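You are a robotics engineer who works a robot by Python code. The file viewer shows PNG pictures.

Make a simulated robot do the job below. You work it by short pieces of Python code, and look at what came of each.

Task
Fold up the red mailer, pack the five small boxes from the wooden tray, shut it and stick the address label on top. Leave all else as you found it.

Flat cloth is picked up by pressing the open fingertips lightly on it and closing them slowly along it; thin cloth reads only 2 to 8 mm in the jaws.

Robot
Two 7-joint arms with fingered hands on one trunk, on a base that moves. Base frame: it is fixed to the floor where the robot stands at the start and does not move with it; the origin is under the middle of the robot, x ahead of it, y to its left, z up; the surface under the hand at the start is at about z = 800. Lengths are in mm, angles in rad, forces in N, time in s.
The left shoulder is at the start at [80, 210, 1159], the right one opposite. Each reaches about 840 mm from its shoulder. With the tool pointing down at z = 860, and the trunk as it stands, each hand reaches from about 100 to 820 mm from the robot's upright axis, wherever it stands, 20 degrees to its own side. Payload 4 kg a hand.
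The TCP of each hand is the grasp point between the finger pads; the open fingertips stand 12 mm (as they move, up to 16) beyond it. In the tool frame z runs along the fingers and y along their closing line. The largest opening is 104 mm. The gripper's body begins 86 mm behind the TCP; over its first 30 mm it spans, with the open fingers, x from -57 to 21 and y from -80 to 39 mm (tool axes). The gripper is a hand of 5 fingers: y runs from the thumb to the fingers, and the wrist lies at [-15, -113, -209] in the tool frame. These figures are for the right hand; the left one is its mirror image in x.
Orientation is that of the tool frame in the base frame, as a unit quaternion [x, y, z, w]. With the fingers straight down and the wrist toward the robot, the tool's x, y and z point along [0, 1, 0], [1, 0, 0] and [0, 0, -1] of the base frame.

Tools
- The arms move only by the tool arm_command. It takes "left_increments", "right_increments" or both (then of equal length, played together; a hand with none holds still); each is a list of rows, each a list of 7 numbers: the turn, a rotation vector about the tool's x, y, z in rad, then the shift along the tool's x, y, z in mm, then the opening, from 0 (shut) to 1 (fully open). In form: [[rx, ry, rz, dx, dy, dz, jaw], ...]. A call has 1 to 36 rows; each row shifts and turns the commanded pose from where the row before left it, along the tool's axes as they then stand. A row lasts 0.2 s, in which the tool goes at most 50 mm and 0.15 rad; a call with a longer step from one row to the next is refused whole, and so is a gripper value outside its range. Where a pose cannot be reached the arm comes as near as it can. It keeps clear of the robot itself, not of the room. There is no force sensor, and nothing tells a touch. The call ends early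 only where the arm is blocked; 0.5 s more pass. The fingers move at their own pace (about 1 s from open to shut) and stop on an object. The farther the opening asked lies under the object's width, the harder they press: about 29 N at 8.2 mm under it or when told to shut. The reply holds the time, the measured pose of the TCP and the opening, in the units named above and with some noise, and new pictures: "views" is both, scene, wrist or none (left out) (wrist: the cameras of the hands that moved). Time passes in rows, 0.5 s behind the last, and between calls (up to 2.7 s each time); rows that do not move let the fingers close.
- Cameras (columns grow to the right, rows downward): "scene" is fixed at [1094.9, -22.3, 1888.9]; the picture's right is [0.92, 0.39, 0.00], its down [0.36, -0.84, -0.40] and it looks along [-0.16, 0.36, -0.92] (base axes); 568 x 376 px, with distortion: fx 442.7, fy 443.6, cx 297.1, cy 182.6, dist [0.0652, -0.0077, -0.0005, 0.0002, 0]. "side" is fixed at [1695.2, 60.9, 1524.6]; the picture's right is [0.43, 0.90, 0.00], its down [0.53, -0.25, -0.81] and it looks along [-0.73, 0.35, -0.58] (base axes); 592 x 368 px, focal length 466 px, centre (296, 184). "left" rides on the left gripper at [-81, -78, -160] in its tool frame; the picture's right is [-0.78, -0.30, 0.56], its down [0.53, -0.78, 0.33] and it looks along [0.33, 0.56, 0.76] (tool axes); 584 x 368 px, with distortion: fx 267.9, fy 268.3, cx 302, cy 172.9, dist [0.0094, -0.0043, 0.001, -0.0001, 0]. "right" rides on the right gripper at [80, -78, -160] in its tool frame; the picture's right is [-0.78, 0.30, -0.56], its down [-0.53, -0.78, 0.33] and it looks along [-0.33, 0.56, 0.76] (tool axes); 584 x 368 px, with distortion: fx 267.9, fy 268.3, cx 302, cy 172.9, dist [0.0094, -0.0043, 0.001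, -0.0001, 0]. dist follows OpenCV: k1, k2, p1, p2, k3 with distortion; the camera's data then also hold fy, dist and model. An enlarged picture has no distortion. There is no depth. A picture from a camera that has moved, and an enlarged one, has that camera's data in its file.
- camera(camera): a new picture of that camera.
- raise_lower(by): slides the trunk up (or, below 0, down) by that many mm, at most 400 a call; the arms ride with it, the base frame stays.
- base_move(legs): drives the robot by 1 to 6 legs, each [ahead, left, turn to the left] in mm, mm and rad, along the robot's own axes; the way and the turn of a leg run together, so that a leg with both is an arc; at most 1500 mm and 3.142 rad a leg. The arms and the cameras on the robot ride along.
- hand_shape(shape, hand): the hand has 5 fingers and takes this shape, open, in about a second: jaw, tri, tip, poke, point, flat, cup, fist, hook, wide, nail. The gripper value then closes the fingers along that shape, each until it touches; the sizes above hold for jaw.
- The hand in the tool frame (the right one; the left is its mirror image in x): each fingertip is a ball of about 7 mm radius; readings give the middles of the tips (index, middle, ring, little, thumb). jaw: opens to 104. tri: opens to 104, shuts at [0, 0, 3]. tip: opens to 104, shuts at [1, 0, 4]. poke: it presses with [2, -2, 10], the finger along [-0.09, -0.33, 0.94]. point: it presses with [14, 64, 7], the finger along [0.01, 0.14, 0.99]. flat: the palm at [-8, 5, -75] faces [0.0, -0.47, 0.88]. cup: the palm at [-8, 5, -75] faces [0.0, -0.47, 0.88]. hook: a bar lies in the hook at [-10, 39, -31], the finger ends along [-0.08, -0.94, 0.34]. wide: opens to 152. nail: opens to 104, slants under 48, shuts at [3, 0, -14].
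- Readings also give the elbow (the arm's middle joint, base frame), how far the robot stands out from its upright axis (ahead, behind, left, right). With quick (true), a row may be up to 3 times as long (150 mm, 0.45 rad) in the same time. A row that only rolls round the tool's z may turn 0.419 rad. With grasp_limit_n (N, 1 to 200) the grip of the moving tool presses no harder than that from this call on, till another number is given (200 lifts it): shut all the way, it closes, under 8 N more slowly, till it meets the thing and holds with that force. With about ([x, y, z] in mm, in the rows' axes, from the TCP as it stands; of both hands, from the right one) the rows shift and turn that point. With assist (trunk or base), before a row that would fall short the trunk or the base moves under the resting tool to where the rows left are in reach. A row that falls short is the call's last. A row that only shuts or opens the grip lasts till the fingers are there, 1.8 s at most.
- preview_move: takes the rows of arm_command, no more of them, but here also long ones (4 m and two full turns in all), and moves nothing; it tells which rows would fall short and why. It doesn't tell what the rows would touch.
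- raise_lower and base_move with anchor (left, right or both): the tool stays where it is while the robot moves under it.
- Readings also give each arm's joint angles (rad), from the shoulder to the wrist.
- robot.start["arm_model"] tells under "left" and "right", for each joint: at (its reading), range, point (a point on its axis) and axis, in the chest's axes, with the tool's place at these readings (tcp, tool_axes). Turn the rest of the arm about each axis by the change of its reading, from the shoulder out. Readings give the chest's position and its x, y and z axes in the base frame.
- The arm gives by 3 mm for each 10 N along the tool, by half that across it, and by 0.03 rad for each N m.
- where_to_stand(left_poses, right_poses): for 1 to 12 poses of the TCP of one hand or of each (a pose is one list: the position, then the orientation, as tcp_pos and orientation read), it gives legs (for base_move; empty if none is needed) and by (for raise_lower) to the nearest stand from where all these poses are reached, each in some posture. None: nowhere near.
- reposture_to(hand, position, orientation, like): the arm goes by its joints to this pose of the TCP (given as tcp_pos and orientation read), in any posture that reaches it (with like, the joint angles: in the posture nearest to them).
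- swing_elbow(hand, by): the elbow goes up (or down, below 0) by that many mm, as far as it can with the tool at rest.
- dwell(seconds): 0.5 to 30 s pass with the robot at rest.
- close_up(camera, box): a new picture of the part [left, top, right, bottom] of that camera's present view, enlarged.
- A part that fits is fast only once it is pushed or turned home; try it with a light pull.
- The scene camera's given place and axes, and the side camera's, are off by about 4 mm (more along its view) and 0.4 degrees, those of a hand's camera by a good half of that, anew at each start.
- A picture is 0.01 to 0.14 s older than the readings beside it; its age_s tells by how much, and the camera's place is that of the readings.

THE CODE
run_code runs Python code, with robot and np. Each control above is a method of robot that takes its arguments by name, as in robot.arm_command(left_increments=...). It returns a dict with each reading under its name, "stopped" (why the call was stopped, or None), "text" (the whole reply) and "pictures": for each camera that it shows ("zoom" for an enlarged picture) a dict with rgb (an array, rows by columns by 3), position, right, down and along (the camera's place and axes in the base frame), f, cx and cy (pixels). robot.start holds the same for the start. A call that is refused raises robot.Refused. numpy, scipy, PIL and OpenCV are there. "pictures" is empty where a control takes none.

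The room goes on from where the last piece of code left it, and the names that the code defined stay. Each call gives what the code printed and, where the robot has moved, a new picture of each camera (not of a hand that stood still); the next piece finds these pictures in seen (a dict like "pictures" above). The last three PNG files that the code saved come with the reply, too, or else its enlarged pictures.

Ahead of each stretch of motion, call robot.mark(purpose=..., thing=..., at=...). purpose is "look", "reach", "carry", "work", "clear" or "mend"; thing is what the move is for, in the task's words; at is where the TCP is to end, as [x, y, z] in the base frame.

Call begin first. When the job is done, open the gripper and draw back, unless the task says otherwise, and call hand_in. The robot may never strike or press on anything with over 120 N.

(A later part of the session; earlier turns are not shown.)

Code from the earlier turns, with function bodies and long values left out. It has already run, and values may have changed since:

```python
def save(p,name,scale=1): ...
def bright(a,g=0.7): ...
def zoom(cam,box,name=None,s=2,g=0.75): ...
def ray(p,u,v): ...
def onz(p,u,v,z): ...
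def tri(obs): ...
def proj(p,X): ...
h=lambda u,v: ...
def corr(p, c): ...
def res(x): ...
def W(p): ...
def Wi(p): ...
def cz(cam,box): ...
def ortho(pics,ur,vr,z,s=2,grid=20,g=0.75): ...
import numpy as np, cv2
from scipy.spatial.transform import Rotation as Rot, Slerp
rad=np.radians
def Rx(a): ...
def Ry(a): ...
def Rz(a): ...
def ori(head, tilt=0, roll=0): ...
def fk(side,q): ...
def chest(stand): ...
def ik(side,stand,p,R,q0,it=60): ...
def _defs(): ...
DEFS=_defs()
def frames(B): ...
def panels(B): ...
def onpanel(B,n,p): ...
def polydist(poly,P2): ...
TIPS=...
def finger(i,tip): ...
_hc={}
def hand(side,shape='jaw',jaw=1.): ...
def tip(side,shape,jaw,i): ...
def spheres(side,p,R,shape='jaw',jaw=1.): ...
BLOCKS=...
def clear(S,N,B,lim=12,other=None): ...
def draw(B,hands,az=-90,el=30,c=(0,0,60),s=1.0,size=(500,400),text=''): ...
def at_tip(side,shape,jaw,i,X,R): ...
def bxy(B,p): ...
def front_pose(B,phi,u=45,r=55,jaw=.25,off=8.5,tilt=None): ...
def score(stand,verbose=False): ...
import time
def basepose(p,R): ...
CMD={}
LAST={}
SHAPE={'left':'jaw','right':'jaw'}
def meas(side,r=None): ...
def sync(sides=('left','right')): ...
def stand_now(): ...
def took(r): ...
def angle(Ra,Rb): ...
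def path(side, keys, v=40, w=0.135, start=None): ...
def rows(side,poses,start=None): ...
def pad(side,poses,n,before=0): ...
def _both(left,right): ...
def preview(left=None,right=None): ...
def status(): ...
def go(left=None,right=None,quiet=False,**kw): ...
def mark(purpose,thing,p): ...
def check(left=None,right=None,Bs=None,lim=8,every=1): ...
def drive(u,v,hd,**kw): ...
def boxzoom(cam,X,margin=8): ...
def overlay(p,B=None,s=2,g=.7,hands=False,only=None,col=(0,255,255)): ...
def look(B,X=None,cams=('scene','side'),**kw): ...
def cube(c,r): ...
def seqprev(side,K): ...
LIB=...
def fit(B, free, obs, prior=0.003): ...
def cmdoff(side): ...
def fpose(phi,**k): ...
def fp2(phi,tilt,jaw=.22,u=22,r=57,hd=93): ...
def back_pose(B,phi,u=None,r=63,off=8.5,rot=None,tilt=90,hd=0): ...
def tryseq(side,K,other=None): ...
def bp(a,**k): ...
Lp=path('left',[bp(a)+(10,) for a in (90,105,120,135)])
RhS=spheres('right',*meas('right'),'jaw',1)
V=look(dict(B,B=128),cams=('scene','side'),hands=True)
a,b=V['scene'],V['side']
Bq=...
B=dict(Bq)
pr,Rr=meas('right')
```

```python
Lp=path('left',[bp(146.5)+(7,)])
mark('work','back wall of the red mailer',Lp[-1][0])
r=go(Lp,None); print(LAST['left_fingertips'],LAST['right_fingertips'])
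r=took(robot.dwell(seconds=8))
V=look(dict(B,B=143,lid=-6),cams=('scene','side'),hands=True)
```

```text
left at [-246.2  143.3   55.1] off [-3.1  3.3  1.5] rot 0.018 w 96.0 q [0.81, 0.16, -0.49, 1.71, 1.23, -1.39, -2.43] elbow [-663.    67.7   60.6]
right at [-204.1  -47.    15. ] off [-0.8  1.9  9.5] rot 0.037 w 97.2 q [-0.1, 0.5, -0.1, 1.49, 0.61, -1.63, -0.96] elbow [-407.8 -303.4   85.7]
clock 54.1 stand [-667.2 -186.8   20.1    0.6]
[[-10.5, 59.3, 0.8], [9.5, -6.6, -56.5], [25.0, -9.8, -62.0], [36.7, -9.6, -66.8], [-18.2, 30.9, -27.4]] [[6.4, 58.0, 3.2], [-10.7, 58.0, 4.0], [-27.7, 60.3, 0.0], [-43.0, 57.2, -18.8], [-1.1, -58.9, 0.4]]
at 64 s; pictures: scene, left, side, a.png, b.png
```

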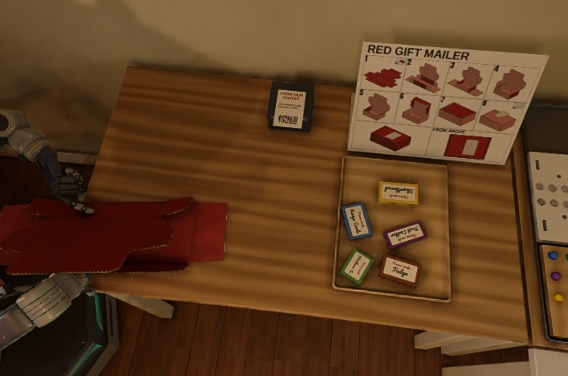

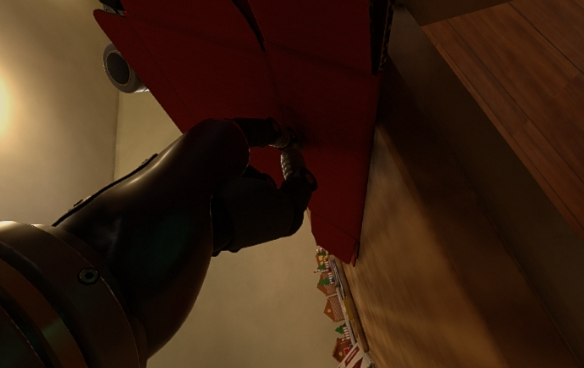

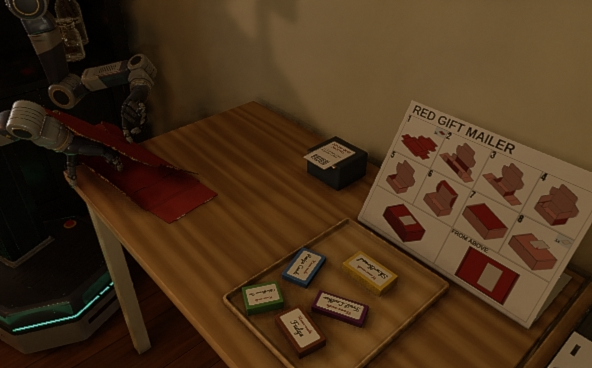

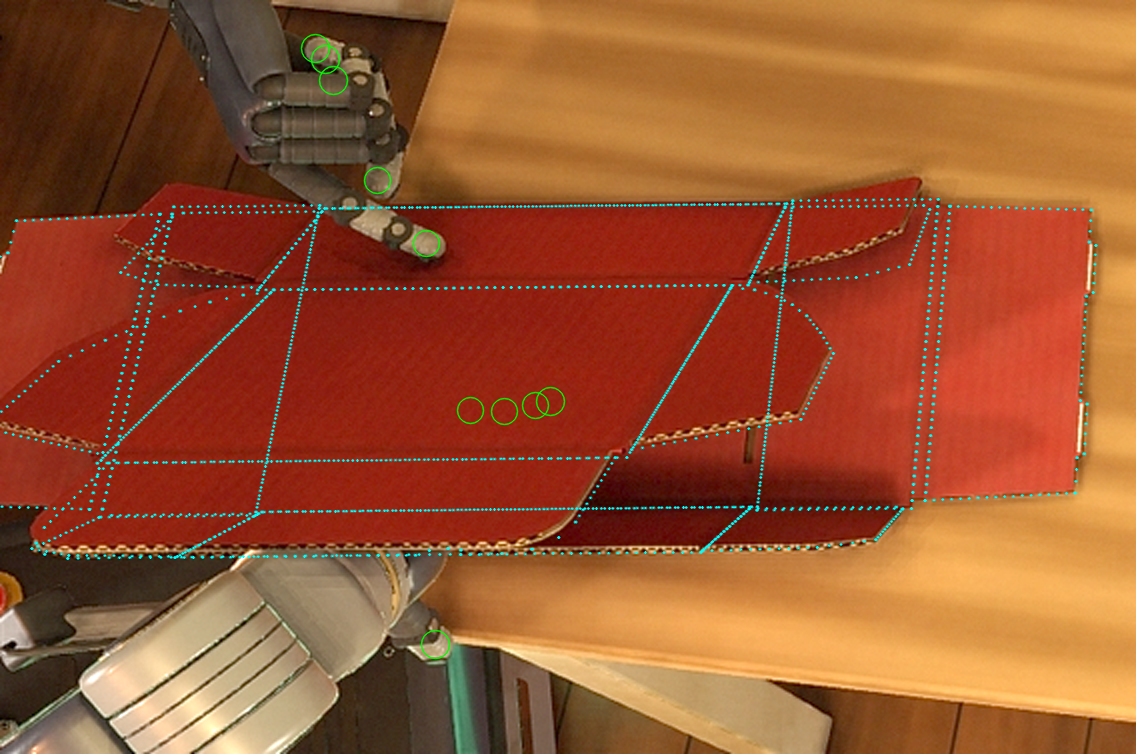

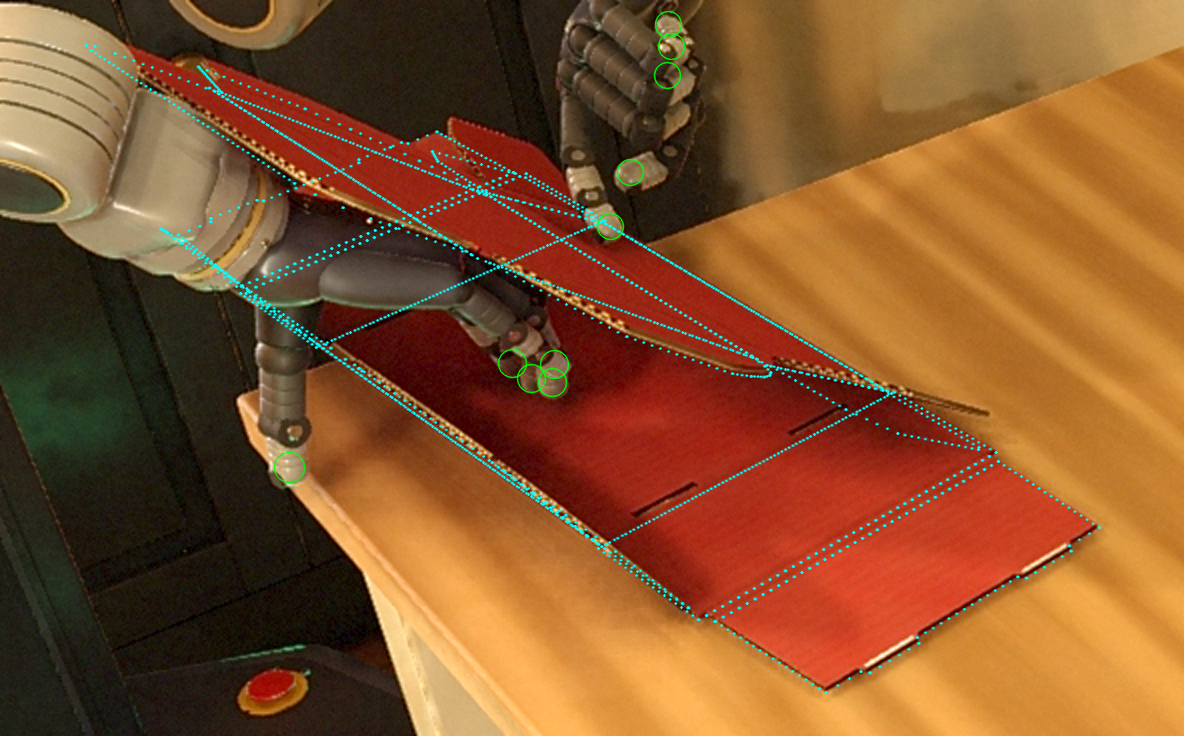

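```python
def bp2(a,u,rot,hd=-28): return back_pose(B,a,u=u,hd=hd,rot=rot,off=9)
Lp=path('left',[bp2(130,-42,88)+(12,),bp2(110,-45,84)+(13,),bp2(90,-55,80)+(14,),bp2(70,-75,76)+(14,),bp2(52,-95,70)+(14,)])
for a_,k in((70,bp2(70,-75,76)),(52,bp2(52,-95,70))): print(clear(*spheres('left',*k[:2],'point',1),dict(B,B=a_,lid=0,eBL=-8),9))
preview(Lp,None)
mark('clear','back wall of the red mailer',Lp[-1][0])
r=go(Lp,None); print(LAST['left_fingertips'],LAST['right_fingertips'])
V=look(dict(B,B=72,lid=-1),cams=('scene','side'),hands=True)
```

```text
{'B': (0.5, 'indextip'), 'lid': (2.1, 'index2'), 'wL': (7.3, 'index1')}
{'B': (-0.9, 'index2'), 'lid': (0.5, 'index2'), 'eBL': (1.3, 'index2'), 'wL': (0.9, 'index2')}
10 rows: every row is in reach
left at [-305.5  224.4   32.6] off [ 1.  -2.  -2.1] rot 0.003 w 95.9 q [0.98, 0.25, -0.32, 1.38, 1.51, -1.69, -2.54] elbow [-659.9   97.    65.1]
right at [-203.9  -47.1   14.4] off [-0.6  1.8  8.9] rot 0.033 w 97.1 q [-0.1, 0.5, -0.1, 1.49, 0.61, -1.63, -0.96] elbow [-407.8 -303.4   85.7]
clock 68.3 stand [-667.1 -186.9   20.1    0.8]
[[-13.2, 63.3, -0.1], [9.5, -6.6, -56.5], [25.0, -9.8, -62.0], [36.7, -9.6, -66.8], [-18.2, 30.9, -27.4]] [[6.4, 58.0, 3.2], [-10.7, 58.0, 4.0], [-27.7, 60.3, 0.0], [-43.0, 57.2, -18.8], [-1.1, -58.9, 0.4]]
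at 70 s; pictures: scene, left, side, a.png, b.png
```

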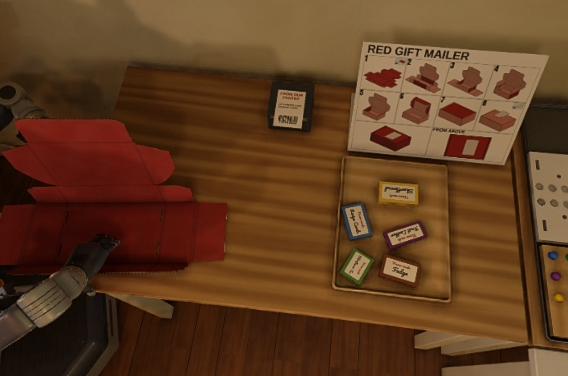

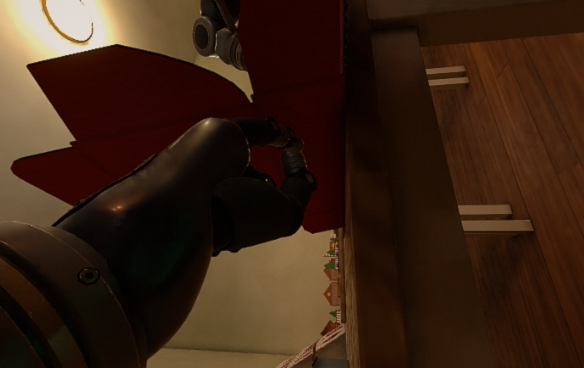

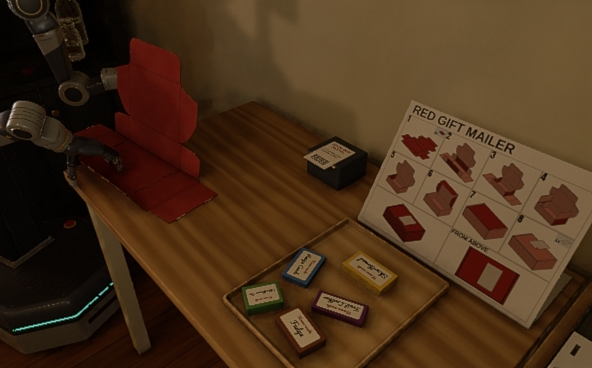

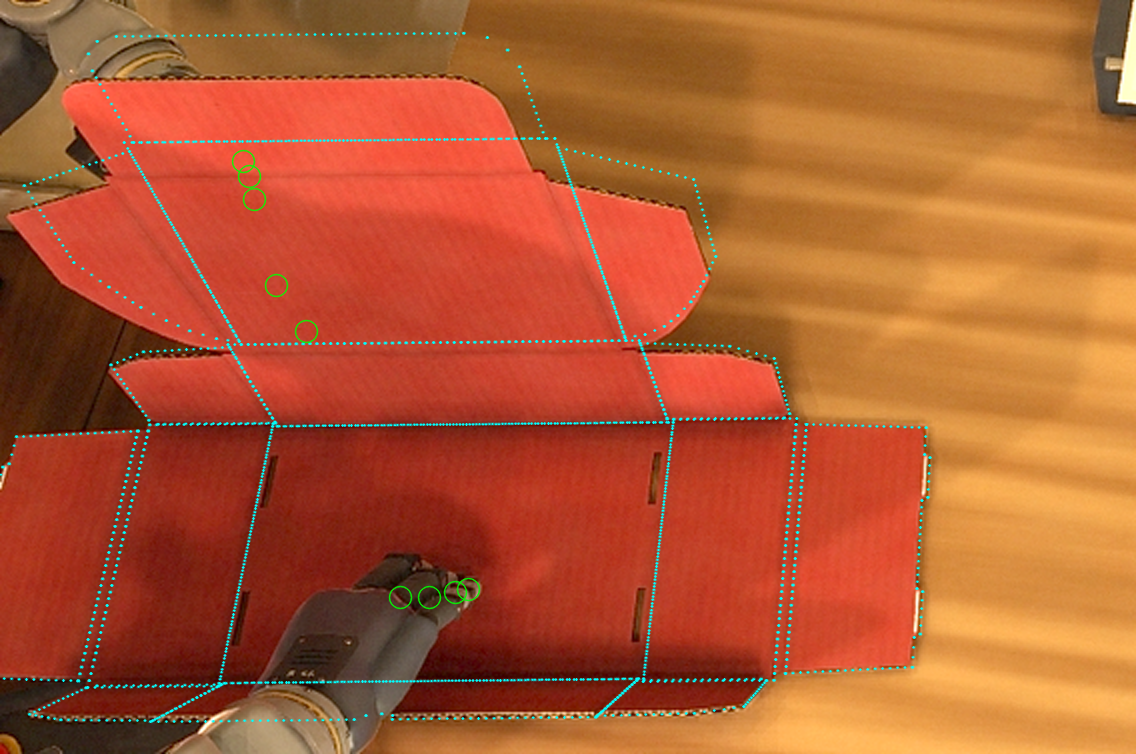

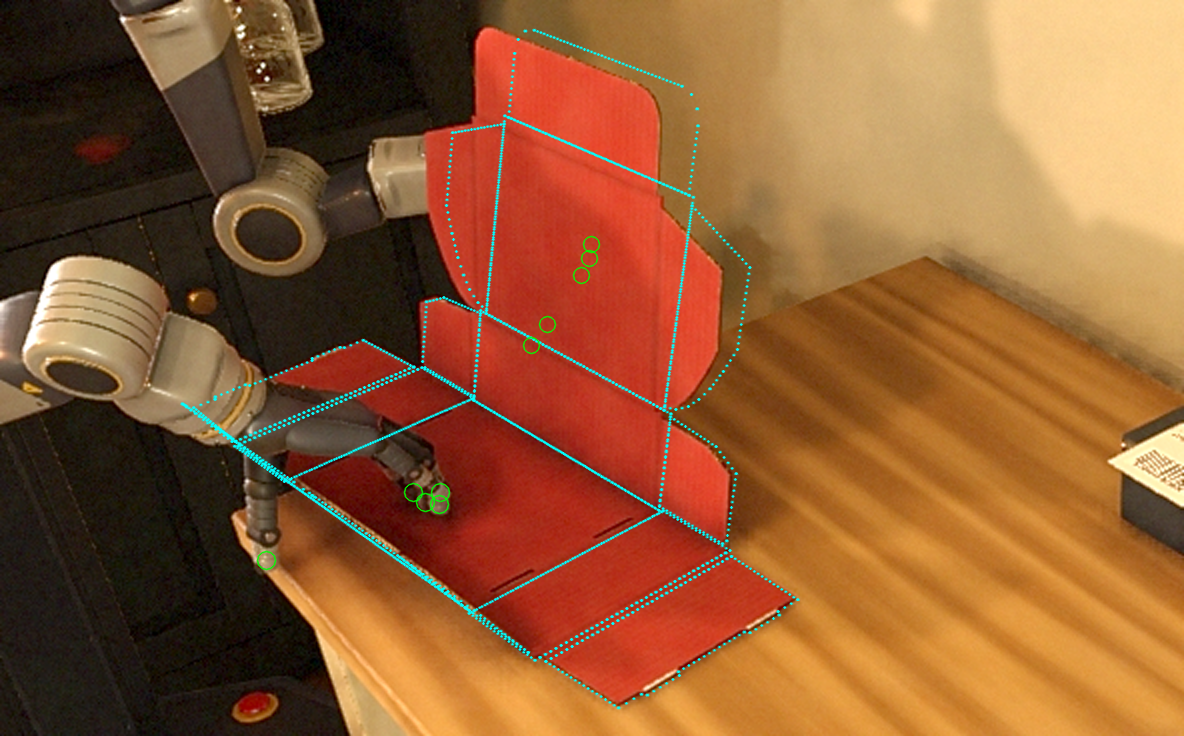

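```python
a,b=V['scene'],V['side']
B=fit(dict(B,B=75,lid=3),['u','v','yaw','F','B','lid','tuck','eBL','eBR'],[(a,'base',(119,-26.5,1.5),(642,589)),(a,'base',(119,60,1.5),(657,453)),(a,'base',(-119,60,1.5),(274,457)),(a,'base',(-119,-60,1.5),(237,645)),(a,'iR',(284,76,1.5),(926,427)),(a,'iR',(284,-76,1.5),(912,666)),(a,'iL',(-284,76,1.5),(16,437)),
(a,'eFR',(199.5,-141),(743,707)),(a,'eFL',(-199.5,-141),(29,713)),(a,'eBR',(199.5,141),(773,364)),(a,'eBL',(-199.5,141),(110,370)),(a,'wR',(182,287),(686,210)),(a,'wL',(-182,287),(8,216)),(a,'lid',(114.5,317.3),(543,173)),(a,'lid',(114.5,159),(622,349)),(a,'tuck',(87.5,388),(452,76)),(b,'wR',(182,287),(721,268)),(b,'wL',(-182,287),(425,133)),(b,'eBR',(199.5,141),(733,475))])
save(overlay(a,B),'a.png'); save(overlay(b,B),'b.png')
```

```text
{'u': -196.8, 'v': 45.4, 'yaw': 6.7, 'F': 61.0, 'B': 77.4, 'lid': 0.6, 'tuck': -3.5, 'eBL': -1.4, 'eBR': -1.6} res mm [0.5 1.  0.5 1.3 0.3 0.4 1.2 0.4 0.3 0.7 0.9 0.3 0.5 0.9 0.9 1.9 1.8 0.5 1.1]
at 70 s; pictures: a.png, b.png
```

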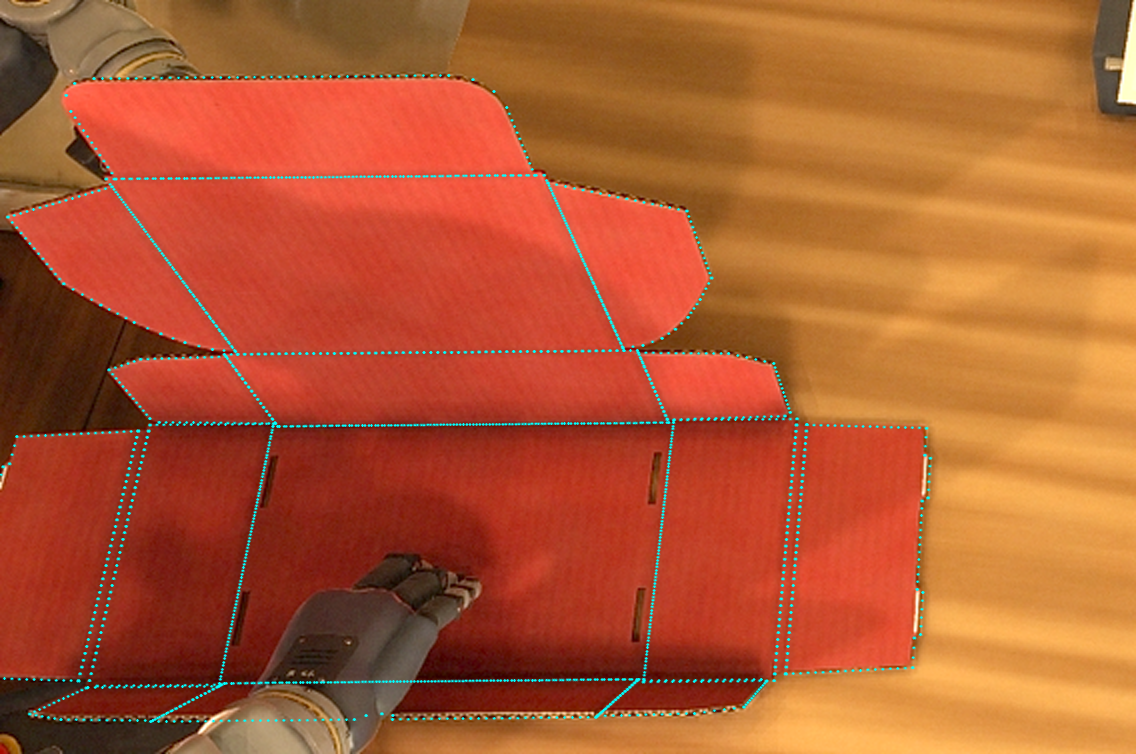

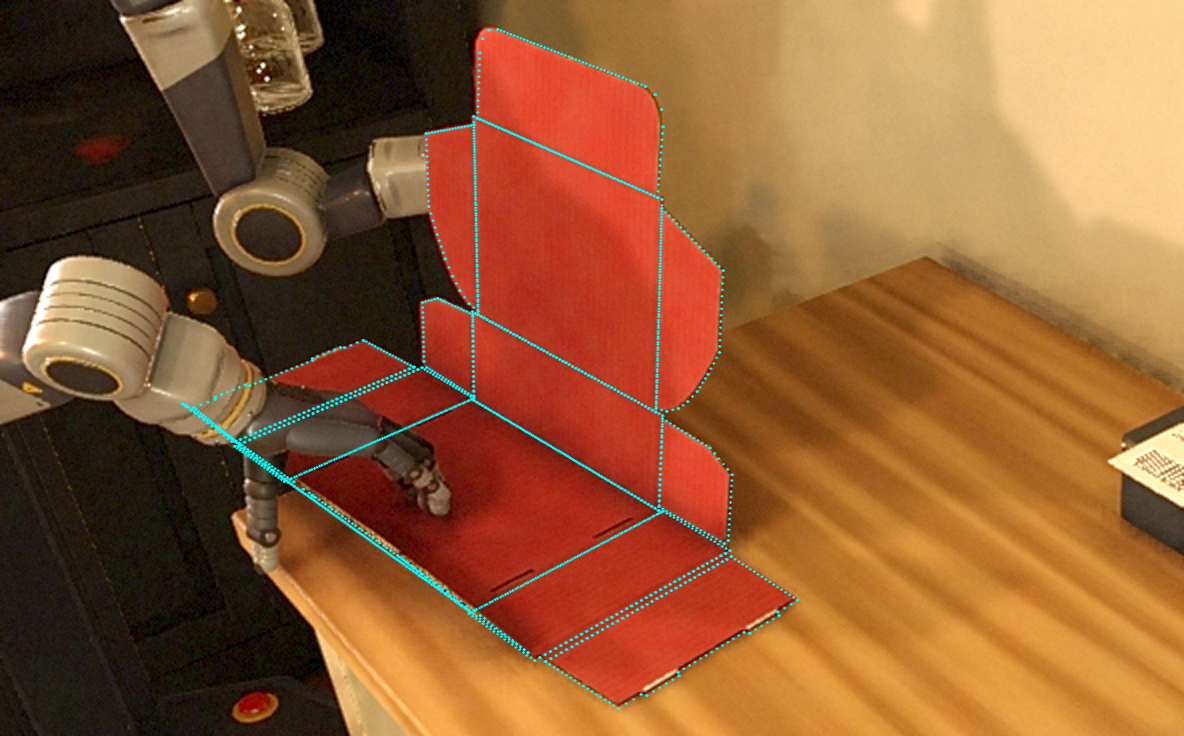

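```python
LIB=LIB.replace("cap(b,m1,15,12,'thumb1'); cap(m1,m2,11,9,'thumb2')","cap(b,m1,19,15,'thumb1'); cap(m1,m2,12,9.5,'thumb2')")
_T=TIPS; exec(LIB); TIPS=_T; open('lib.py','w').write(LIB)
TIPS['point']=(np.array([[14.1,65.1,-.8],[-9.5,-6.6,-56.5],[-25,-9.8,-62],[-36.7,-9.6,-66.8],[18.2,30.9,-27.4]]),)*2; _hc.clear()
def minclear(S,N,B,skip=(),other=None):
    keep=np.array([n not in skip for n in N]); c=clear(S[keep],[n for n in N if n not in skip],B,40,other)
    if 'other' in c: c['other']=(c['other'][0]-8,c['other'][1])
    k=min(c,key=lambda k:c[k][0]) if c else None
    return (c[k][0],k,c[k][1]) if c else (40,None,None)
def fastclear(side,shape,jaw,Ps,Rs,B,skip=(),other=None,names=None):
    S,N=hand(side,shape,jaw); keep=np.array([n not in skip for n in N]); S=S[keep][::1]
    X=(np.einsum('kij,nj->kni',Rs,S[:,:3])+Ps[:,None]).reshape(-1,3); rr=np.tile(S[:,3],len(Ps)); d=np.full(len(X),60.); T=frames(B)
    for n,_,_,_,poly in DEFS:
        R,t=T[n]; L=(X-t)@R; pl=np.array(poly); m=(abs(L[:,2])<rr+25)&(L[:,0]>pl[:,0].min()-rr-25)&(L[:,0]<pl[:,0].max()+rr+25)&(L[:,1]>pl[:,1].min()-rr-25)&(L[:,1]<pl[:,1].max()+rr+25)
        if m.any(): d[m]=np.minimum(d[m],np.hypot(polydist(poly,L[m,:2]),L[m,2])-rr[m]-1.5)
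    for n,(lo,hi) in BLOCKS.items(): d=np.minimum(d,np.linalg.norm(np.maximum(np.maximum(np.array(lo)-X,X-np.array(hi)),0),axis=1)-rr)
    if other is not None:
        from scipy.spatial import cKDTree
        S2=other[0]; dd,ii=cKDTree(S2[:,:3]).query(X,k=6); d=np.minimum(d,(dd-S2[ii,3]).min(1)-rr-8)
    return d.reshape(len(Ps),-1).min(1)
def plan_ori(side,shape,jaw,ti,steps,cands,Rstart,skip,other,want=9,okfun=None,Rend=None):
    Rs=np.array([c[1] for c in cands]); Q=Rot.from_matrix(Rs).as_quat(); D=2*np.arccos(np.clip(abs(Q@Q.T),0,1))
    cost=np.array([angle(Rstart,R) for R in Rs])*.8; back=[]; CL=[]
    for i,(X,Bi) in enumerate(steps):
        Ps=X-Rs@tip(side,shape,jaw,ti); cl=fastclear(side,shape,jaw,Ps,Rs,Bi,skip,other); CL.append(cl)
        pen=np.clip(want-cl,0,None)*.15+(cl<0)*2
        if okfun: pen=pen+okfun(Ps,Rs)
        if i: M=cost[:,None]+D+D**2*1.5; back.append(M.argmin(0)); cost=M.min(0)
        cost=cost+pen
    if Rend is not None: cost=cost+np.array([angle(Rend,R) for R in Rs])*.8
    j=cost.argmin(); seq=[j]
    for b_ in back[::-1]: j=b_[j]; seq.append(j)
    seq=seq[::-1]; print([(cands[j][0],round(float(CL[i][j]),1)) for i,j in enumerate(seq)]); return [Rs[j] for j in seq]
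def ori2(hd,tilt,spin): return Rz(B['yaw'])@ori(hd,tilt)@Rz(spin)   # spin: about the fingers
def wristok(side):
    u,v,hd,lift=stand_now(); sh=np.array([u,v,359+lift])+Rz(hd)@[80,210 if side=='left' else -210,0]
    def f(Ps,Rs):
        w=Ps+Rs@np.array([15 if side=='left' else -15,-113,-209.]); d=np.linalg.norm(w-sh,axis=1); ax=Rs@np.array([0,.604,.797]); c=((w-sh)*ax).sum(1)/d
        return (d>570)*3+(d<300)*3+np.clip(.05-c,0,None)*6
    return f
def ear_pt(B,n,e,r=60,hgt=42,off=9):
    s=-1 if n[-1]=='L' else 1; t=-1 if n[1]=='F' else 1; Bi=dict(B,**{n:e}); return onpanel(Bi,n,(s*(122.3+r),t*(81.3+hgt),-off)),Bi
RhS=spheres('right',*meas('right'),'jaw',1)
cands=[((hd,t,sp),ori2(hd,t,sp)) for hd in range(-45,61,15) for t in range(0,91,15) for sp in range(-105,106,15)]
ES=[-5,20,45,70,95,120,145]
t=time.time()
stB=[ear_pt(dict(B,B=83),'eBL',e) for e in ES]; RB=plan_ori('left','point',1,0,stB,cands,CMD['left'][1],('indextip','index3'),RhS,okfun=wristok('left'))
stF=[ear_pt(dict(B,F=68,eBL=75),'eFL',e) for e in ES]; RF=plan_ori('left','point',1,0,stF,cands,RB[-1],('indextip','index3'),RhS,okfun=wristok('left')); print(time.time()-t)
print(min(cands,key=lambda c:angle(c[1],CMD['left'][1]))[0])
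```

```text
[((-30, 45, -15), 3.8), ((-30, 45, -15), 8.9), ((-30, 45, -15), 12.2), ((-30, 45, -15), 13.2), ((-30, 45, -15), 11.5), ((-15, 45, -15), 10.6), ((0, 45, -15), 9.1)]
[((45, 60, 60), 4.4), ((45, 60, 60), 9.6), ((30, 60, 45), 12.4), ((30, 60, 45), 14.7), ((30, 60, 45), 14.1), ((30, 60, 45), 10.8), ((30, 60, 45), 5.4)]
8.645471811294556
(-15, 60, 60)
at 70 s; pictures: none, as the robot has not moved
```

```python
cands=[((hd,t,sp),ori2(hd,t,sp)) for hd in range(-50,41,10) for t in range(15,66,10) for sp in range(-60,61,12)]
stB=[ear_pt(dict(B,B=83),'eBL',e,r=61,hgt=45) for e in ES]; RB=plan_ori('left','point',1,0,stB,cands,CMD['left'][1],('indextip','index3','index2'),RhS,want=16,okfun=wristok('left'))
for (X,Bi),R in zip(stB,RB): print(X,clear(*spheres('left',at_tip('left','point',1,0,X,R),R,'point',1),Bi,18,RhS))
```

```text
[((-20, 45, -12), 15.9), ((-20, 45, -12), 23.4), ((-20, 45, -12), 17.9), ((-20, 45, -12), 17.0), ((-20, 45, -12), 17.4), ((-10, 45, -12), 16.9), ((20, 45, 0), 19.5)]
[-389.6  124.5   44.4] {'eBL': (0.5, 'indextip')}
[-386.9   98.1   47.7] {'eBL': (0.5, 'indextip')}
[-373.3   75.4   50.6] {'eBL': (0.5, 'indextip'), 'iL': (17.9, 'middle2')}
[-351.2   60.5   52.8] {'eBL': (0.5, 'indextip'), 'iL': (17.0, 'ring2')}
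[-324.9   56.3   53.7] {'eBL': (0.5, 'indextip'), 'sL': (17.4, 'ring2'), 'pL': (17.4, 'ring2')}
[-299.2   63.5   53.2] {'eBL': (0.5, 'indextip'), 'sL': (16.9, 'ring2')}
[-279.    80.8   51.3] {'eBL': (0.5, 'indextip')}
at 70 s; pictures: none, as the robot has not moved
```

```python
def PT(X,R,side='left',shape='point',jaw=1,i=0): return (at_tip(side,shape,jaw,i,X,R),R,jaw)
R1=ori2(-20,45,-12)
X0=ear_pt(B,'eBL',-22,r=61,hgt=47)[0]; Xn=CMD['left'][0]+CMD['left'][1]@tip('left','point',1,0)
Rm=Slerp([0,1],Rot.from_matrix([CMD['left'][1],R1]))(.45).as_matrix()
keys=[PT((Xn+X0)/2+[-5,8,0],Rm),PT(X0,R1)]+[PT(X,R)+(14,) for (X,Bi),R in zip(stB[1:],RB[1:-1]+[ori2(10,45,-4)])]
Lp=path('left',keys); n0=len(path('left',keys[:2]))
check(Lp[:n0],None,B,lim=12); preview(Lp,None)
X,Bi=stB[-1]; print(clear(*spheres('left',*Lp[-1][:2],'point',1),Bi,18,RhS))
```

```text
23 rows: every row is in reach
{'B': (13.5, 'ring1'), 'eBL': (0.5, 'indextip'), 'sL': (17.8, 'ring2')}
at 72 s; pictures: scene, side
```

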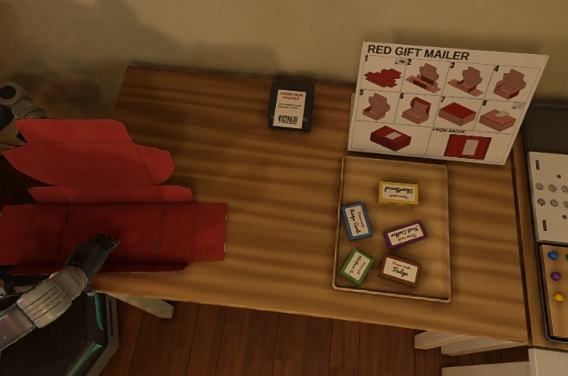

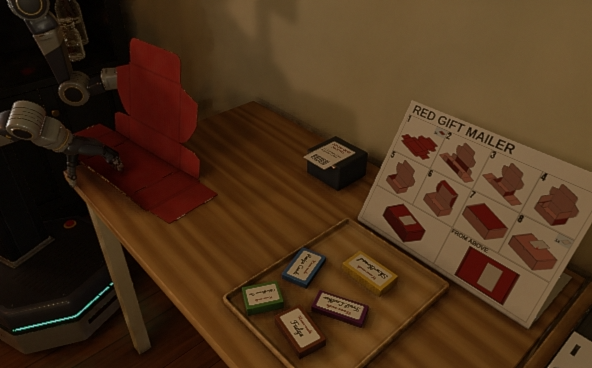

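```python
def hand_overlay(im,p,side,s=2,col=(0,255,0)):
    pp,R=meas(side); S,N=spheres(side,pp,R,SHAPE[side],CMD[side][2]); X=W(S[:,:3])
    for x_,q,r_ in list(zip(X,(proj(p,X)+.5)*s-.5,S[:,3]))[::2]:
        z=(x_-p['position'])@p['along']
        if z>20 and abs(q).max()<5000: cv2.circle(im,(int(q[0]),int(q[1])),int(r_*p['f']*s/z),col,1,cv2.LINE_AA)
    return im
mark('work','back ear of the red mailer',Lp[-1][0])
r=go(Lp,None); print(LAST['left_fingertips'])
V=look(dict(B,eBL=143),cube([-300,70,50],[130,120,60]),cams=('scene','side','right'),hands=True)
save(hand_overlay(overlay(V['side'],dict(B,eBL=143)),V['side'],'left'),'b.png')
```

```text
left at [-325.1   76.7    2.1] off [ 0.7 -0.1 -2. ] rot 0.008 w 95.9 q [1.39, -1.04, -0.45, 1.91, 1.39, -0.94, -2.16] elbow [-626.8 -226.7  220.9]
right at [-203.5  -47.4   14.4] off [-0.3  1.5  8.9] rot 0.034 w 96.9 q [-0.1, 0.5, -0.1, 1.48, 0.61, -1.63, -0.96] elbow [-407.8 -303.4   85.7]
clock 77.8 stand [-667.1 -186.9   20.1    0.1]
[[-13.6, 62.0, -0.1], [9.5, -6.6, -56.5], [25.0, -9.8, -62.0], [36.7, -9.6, -66.8], [-18.2, 30.9, -27.4]]
at 81 s; pictures: scene, left, side, a.png, c.png, b.png
```

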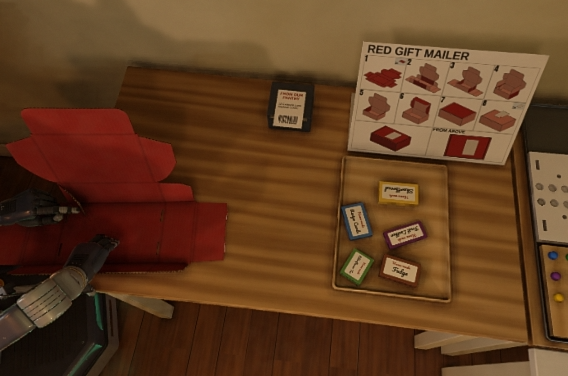

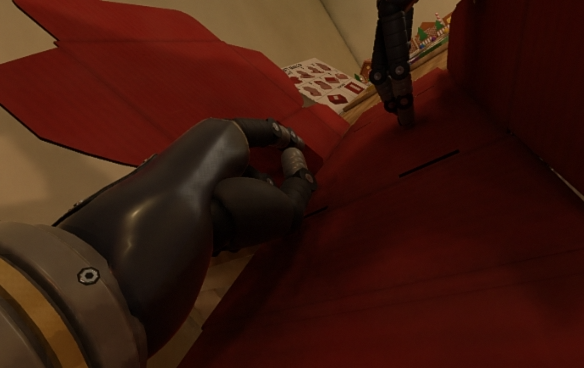

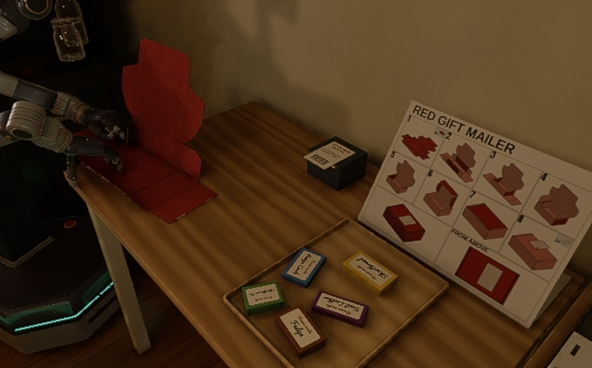

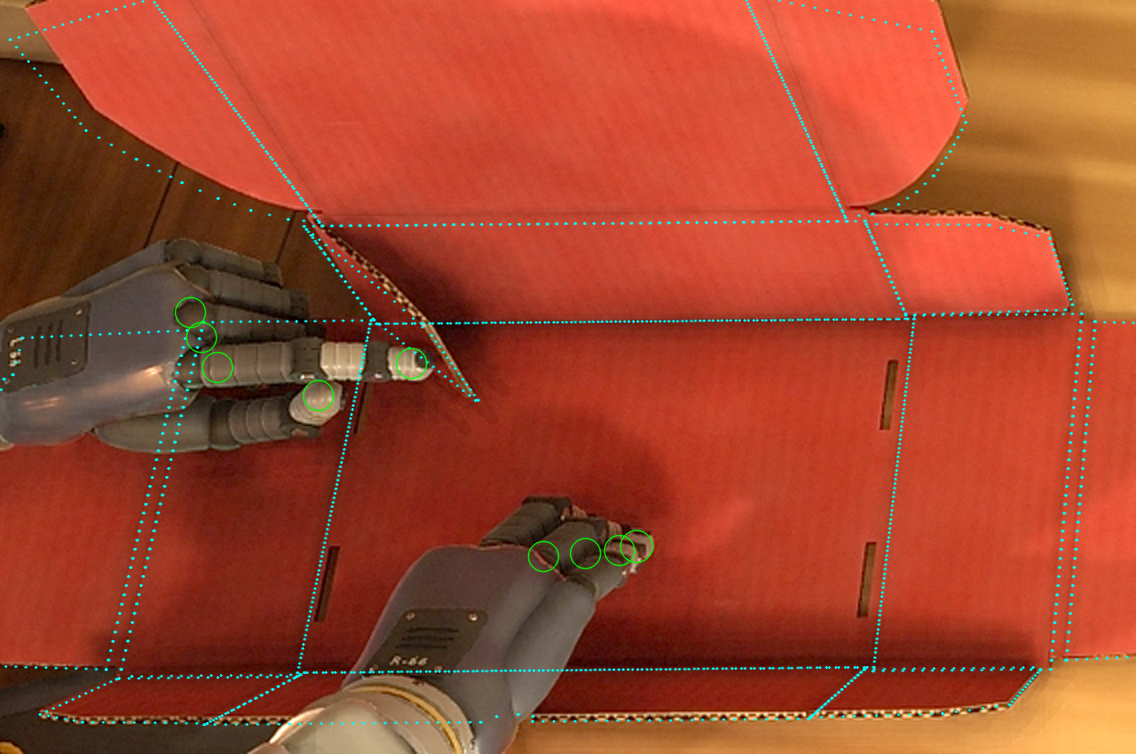

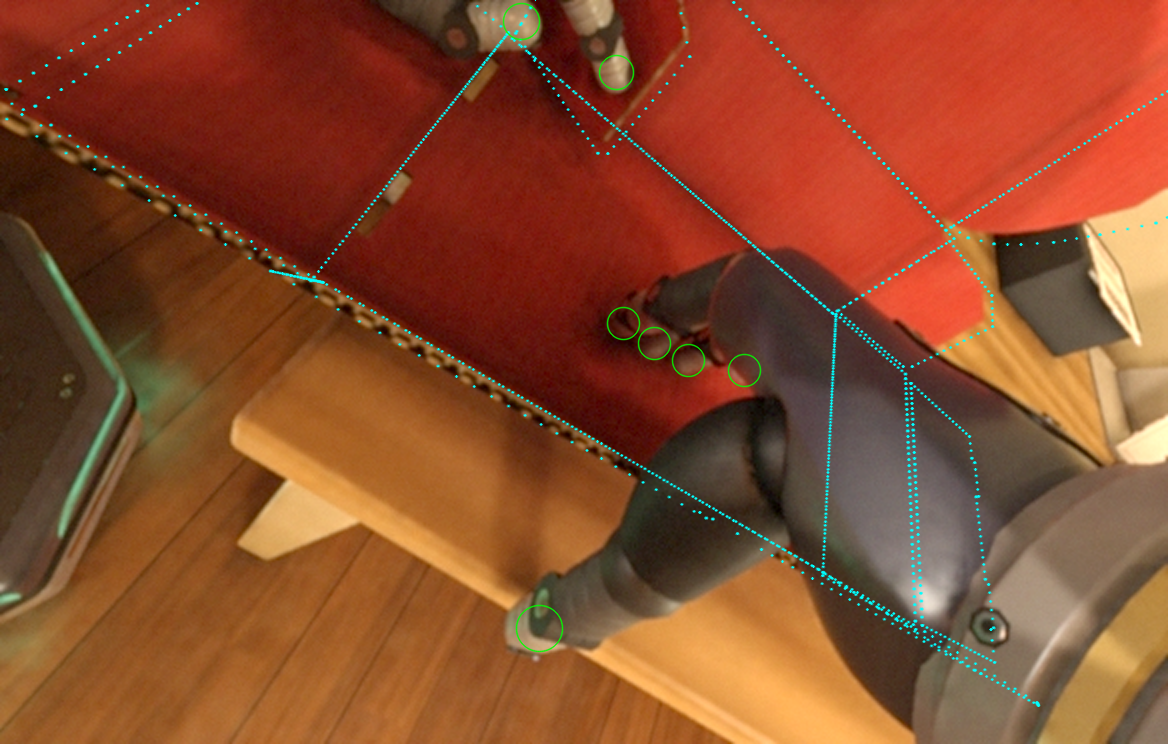

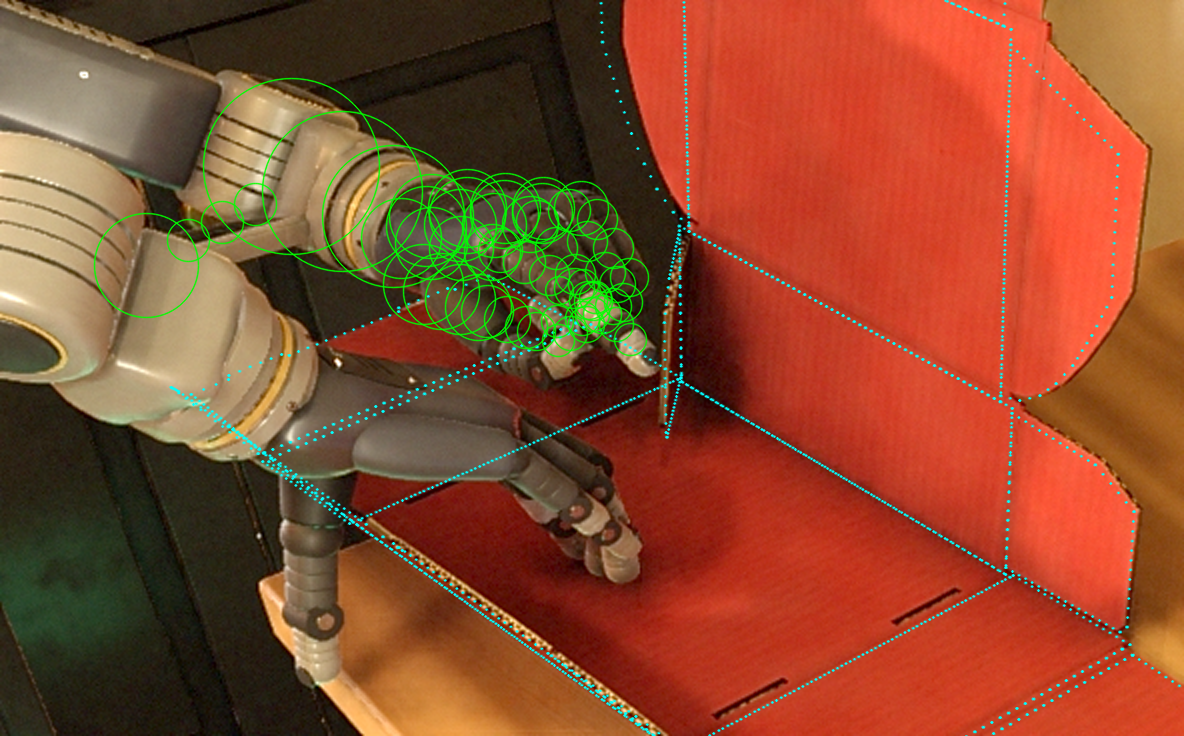

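```python
def track(side,stand,q,poses,wts=None,k0=0.,qr=None,sub=4,start=None,lam=1e-3):
    c,C=chest(stand); q=np.array(q,float); rg=np.array(robot.start['arm_model'][side]['range']); out=[]; wts=np.ones(7) if wts is None else np.array(wts)
    prev=start
    for p,R,*_ in poses:
        for f in (np.arange(1,sub+1)/sub if prev is not None else [1]):
            if prev is not None:
                pp=prev[0]+(p-prev[0])*f; RR=prev[1]@Rot.from_rotvec(Rot.from_matrix(prev[1].T@R).as_rotvec()*f).as_matrix()
            else: pp,RR=p,R
            pc=(pp-c)@C; Rc=C.T@RR
            for it in range(4):
                P_,A,ax,pt=fk(side,q); e=np.r_[(pc-P_)/300,Rot.from_matrix(Rc@A.T).as_rotvec()]
                J=np.vstack([np.cross(ax,P_-pt).T/300,ax.T]); w=wts.copy()
                for _ in range(2):
                    Ji=(w[:,None]**2*J.T)@np.linalg.inv((J*w**2)@J.T+lam*np.eye(6)); dq=Ji@e
                    if k0 and it==0: dq=dq+(np.eye(7)-Ji@J)@(k0*(qr-q))
                    hit=((q+dq<rg[:,0])|(q+dq>rg[:,1]))
                    if not hit.any(): break
                    w=np.where(hit,1e-3,w)
                q=np.clip(q+dq,rg[:,0],rg[:,1])
        prev=(p,R); P_,A,ax,pt=fk(side,q); out.append((q.copy(),pt@C.T+c,np.linalg.norm(P_-pc)))
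    return out
qs=[0.98,0.25,-0.32,1.38,1.51,-1.69,-2.54]; stn=stand_now(); s0=bp2(52,-95,70)
print('measured',LAST['left_joint angles'],Wi(LAST['left_elbow']))
for wts in (None,[1,1,1,1,2,2,2],[1,1,1,1,.5,.5,.5]):
    o=track('left',stn,qs,Lp,wts,start=s0); print(wts,np.round(o[-1][0],2).tolist(),o[-1][1][3],round(o[-1][2],1))
o=track('left',stn,qs,Lp,start=s0)
for x_ in o[::3]: print(np.round(x_[0],2).tolist(),x_[1][3],x_[1][5])
```

```text
measured [1.393, -1.038, -0.454, 1.908, 1.393, -0.941, -2.161] [-626.8 -226.7  220.9]
None [1.41, -1.04, -0.46, 1.92, 1.37, -0.94, -2.16] [-623.6 -229.7  223.7] 0.0
[1, 1, 1, 1, 2, 2, 2] [1.21, -0.96, -0.48, 1.92, 1.49, -0.75, -2.12] [-678.3 -219.6  200.6] 0.0
[1, 1, 1, 1, 0.5, 0.5, 0.5] [1.61, -1.13, -0.41, 1.92, 1.26, -1.13, -2.21] [-566.6 -225.4  246.9] 0.0
[1.02, 0.2, -0.29, 1.39, 1.51, -1.7, -2.45] [-662.6   77.6   62.1] [-521.8  342.    88.3]
[1.12, 0.02, -0.21, 1.49, 1.5, -1.7, -2.17] [-670.8   21.6   59.4] [-579.9  308.2   62. ]
[1.2, -0.18, -0.12, 1.64, 1.45, -1.69, -1.88] [-668.9  -37.8   68.1] [-628.7  259.8   54. ]
[1.25, -0.4, -0.06, 1.8, 1.39, -1.63, -1.6] [-661.8  -98.4   90.4] [-655.   200.6   60.3]
[1.25, -0.55, -0.05, 1.89, 1.38, -1.62, -1.66] [-661.  -137.7  113.8] [-656.6  159.1   66.5]
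[1.24, -0.68, -0.12, 1.95, 1.34, -1.54, -1.71] [-662.8 -167.5  137.6] [-636.7  124.6   71.2]
[1.25, -0.7, -0.28, 1.95, 1.28, -1.4, -1.7] [-664.1 -173.3  143. ] [-597.7  111.6   73.3]
[1.36, -0.96, -0.42, 1.94, 1.3, -1.05, -1.97] [-638.5 -218.9  201.2] [-561.6   42.    73. ]
at 81 s; pictures: none, as the robot has not moved
```

```python
LIB=LIB.replace("    cap(b,m1,19,15,'thumb1')","    if shape=='point': m1=np.array([20,-28,-55.]); m2=np.array([22,8,-21.])\n    cap(b,m1,19,15,'thumb1')")
_T=TIPS; exec(LIB); TIPS=_T; open('lib.py','w').write(LIB)
def post(side,poses,every=3,stand=None,q=None,start=None):
    o=track(side,stand or stand_now(),LAST[side+'_joint angles'] if q is None else q,poses,start=start or CMD[side])
    for i in list(range(0,len(o)-1,every))+[len(o)-1]: print(' ',side,i,np.round(o[i][0],2).tolist(),'elbow',o[i][1][3].round(),'wrist',o[i][1][5].round(),'err',round(o[i][2],1))
    return o[-1][0]
Bq=dict(B,B=77)
keys=[PT(ear_pt(Bq,'eBL',e,r=r_,hgt=hg)[0],R)+(16,) for e,r_,hg,R in[(120,61,47,ori2(-10,45,-12)),(95,62,50,R1),(68,66,53,R1)]]
keys+=[PT(np.array([-400,110,85.]),ori2(-22,42,-8))+(30,),(np.array([-450,230,70.]),ori(-15,42),1)]
Lp=path('left',keys)
check(Lp[5:],None,dict(Bq,eBL=75),lim=10); qL=post('left',Lp)
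Rp=path('right',[(CMD['right'][0]+[0,0,25],CMD['right'][1],1,12),(CMD['right'][0]+[10,-5,105],ori(88,5),.7,25)]); Rp=pad('right',Rp,len(Rp)+6,before=6)
preview(Lp,Rp)
mark('clear','red mailer',Lp[-1][0])
r=go(Lp,Rp)
V=look(dict(Bq,eBL=75,F=67),cams=('scene','side'),hands=True)
```

```text
left 0 [1.35, -0.95, -0.43, 1.96, 1.3, -1.03, -1.95] elbow [-641. -218.  199.] wrist [-561.   45.   77.] err 0.0
  left 3 [1.24, -0.69, -0.28, 1.98, 1.28, -1.41, -1.65] elbow [-666. -170.  140.] wrist [-600.  117.   84.] err 0.0
  left 6 [1.22, -0.61, -0.06, 2.03, 1.35, -1.63, -1.61] elbow [-667. -152.  125.] wrist [-650.  147.  101.] err 0.0
  left 9 [1.21, -0.18, 0.0, 1.91, 1.41, -1.82, -1.41] elbow [-666.  -37.   68.] wrist [-664.  255.  138.] err 0.0
  left 10 [1.21, -0.0, 0.0, 1.81, 1.44, -1.86, -1.38] elbow [-665.   16.   60.] wrist [-663.  303.  150.] err 0.0
12 rows: every row is in reach
left at [-449.4  228.2   67.4] off [ 0.6 -1.8 -2.6] rot 0.006 w 95.9 q [1.14, -0.02, 0.08, 1.82, 1.44, -1.86, -1.39] elbow [-663.9   12.9   59.1]
right at [-193.   -52.5  111.4] off [0.3 1.4 0.9] rot 0.002 w 70.2 q [-0.09, 0.62, -0.04, 1.65, 0.67, -1.79, -0.75] elbow [-376.4 -288.3  103.3]
clock 86.3 stand [-667.1 -186.9   20.1    1.1]
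at 86 s; pictures: scene, right, left, side, a.png, b.png
```

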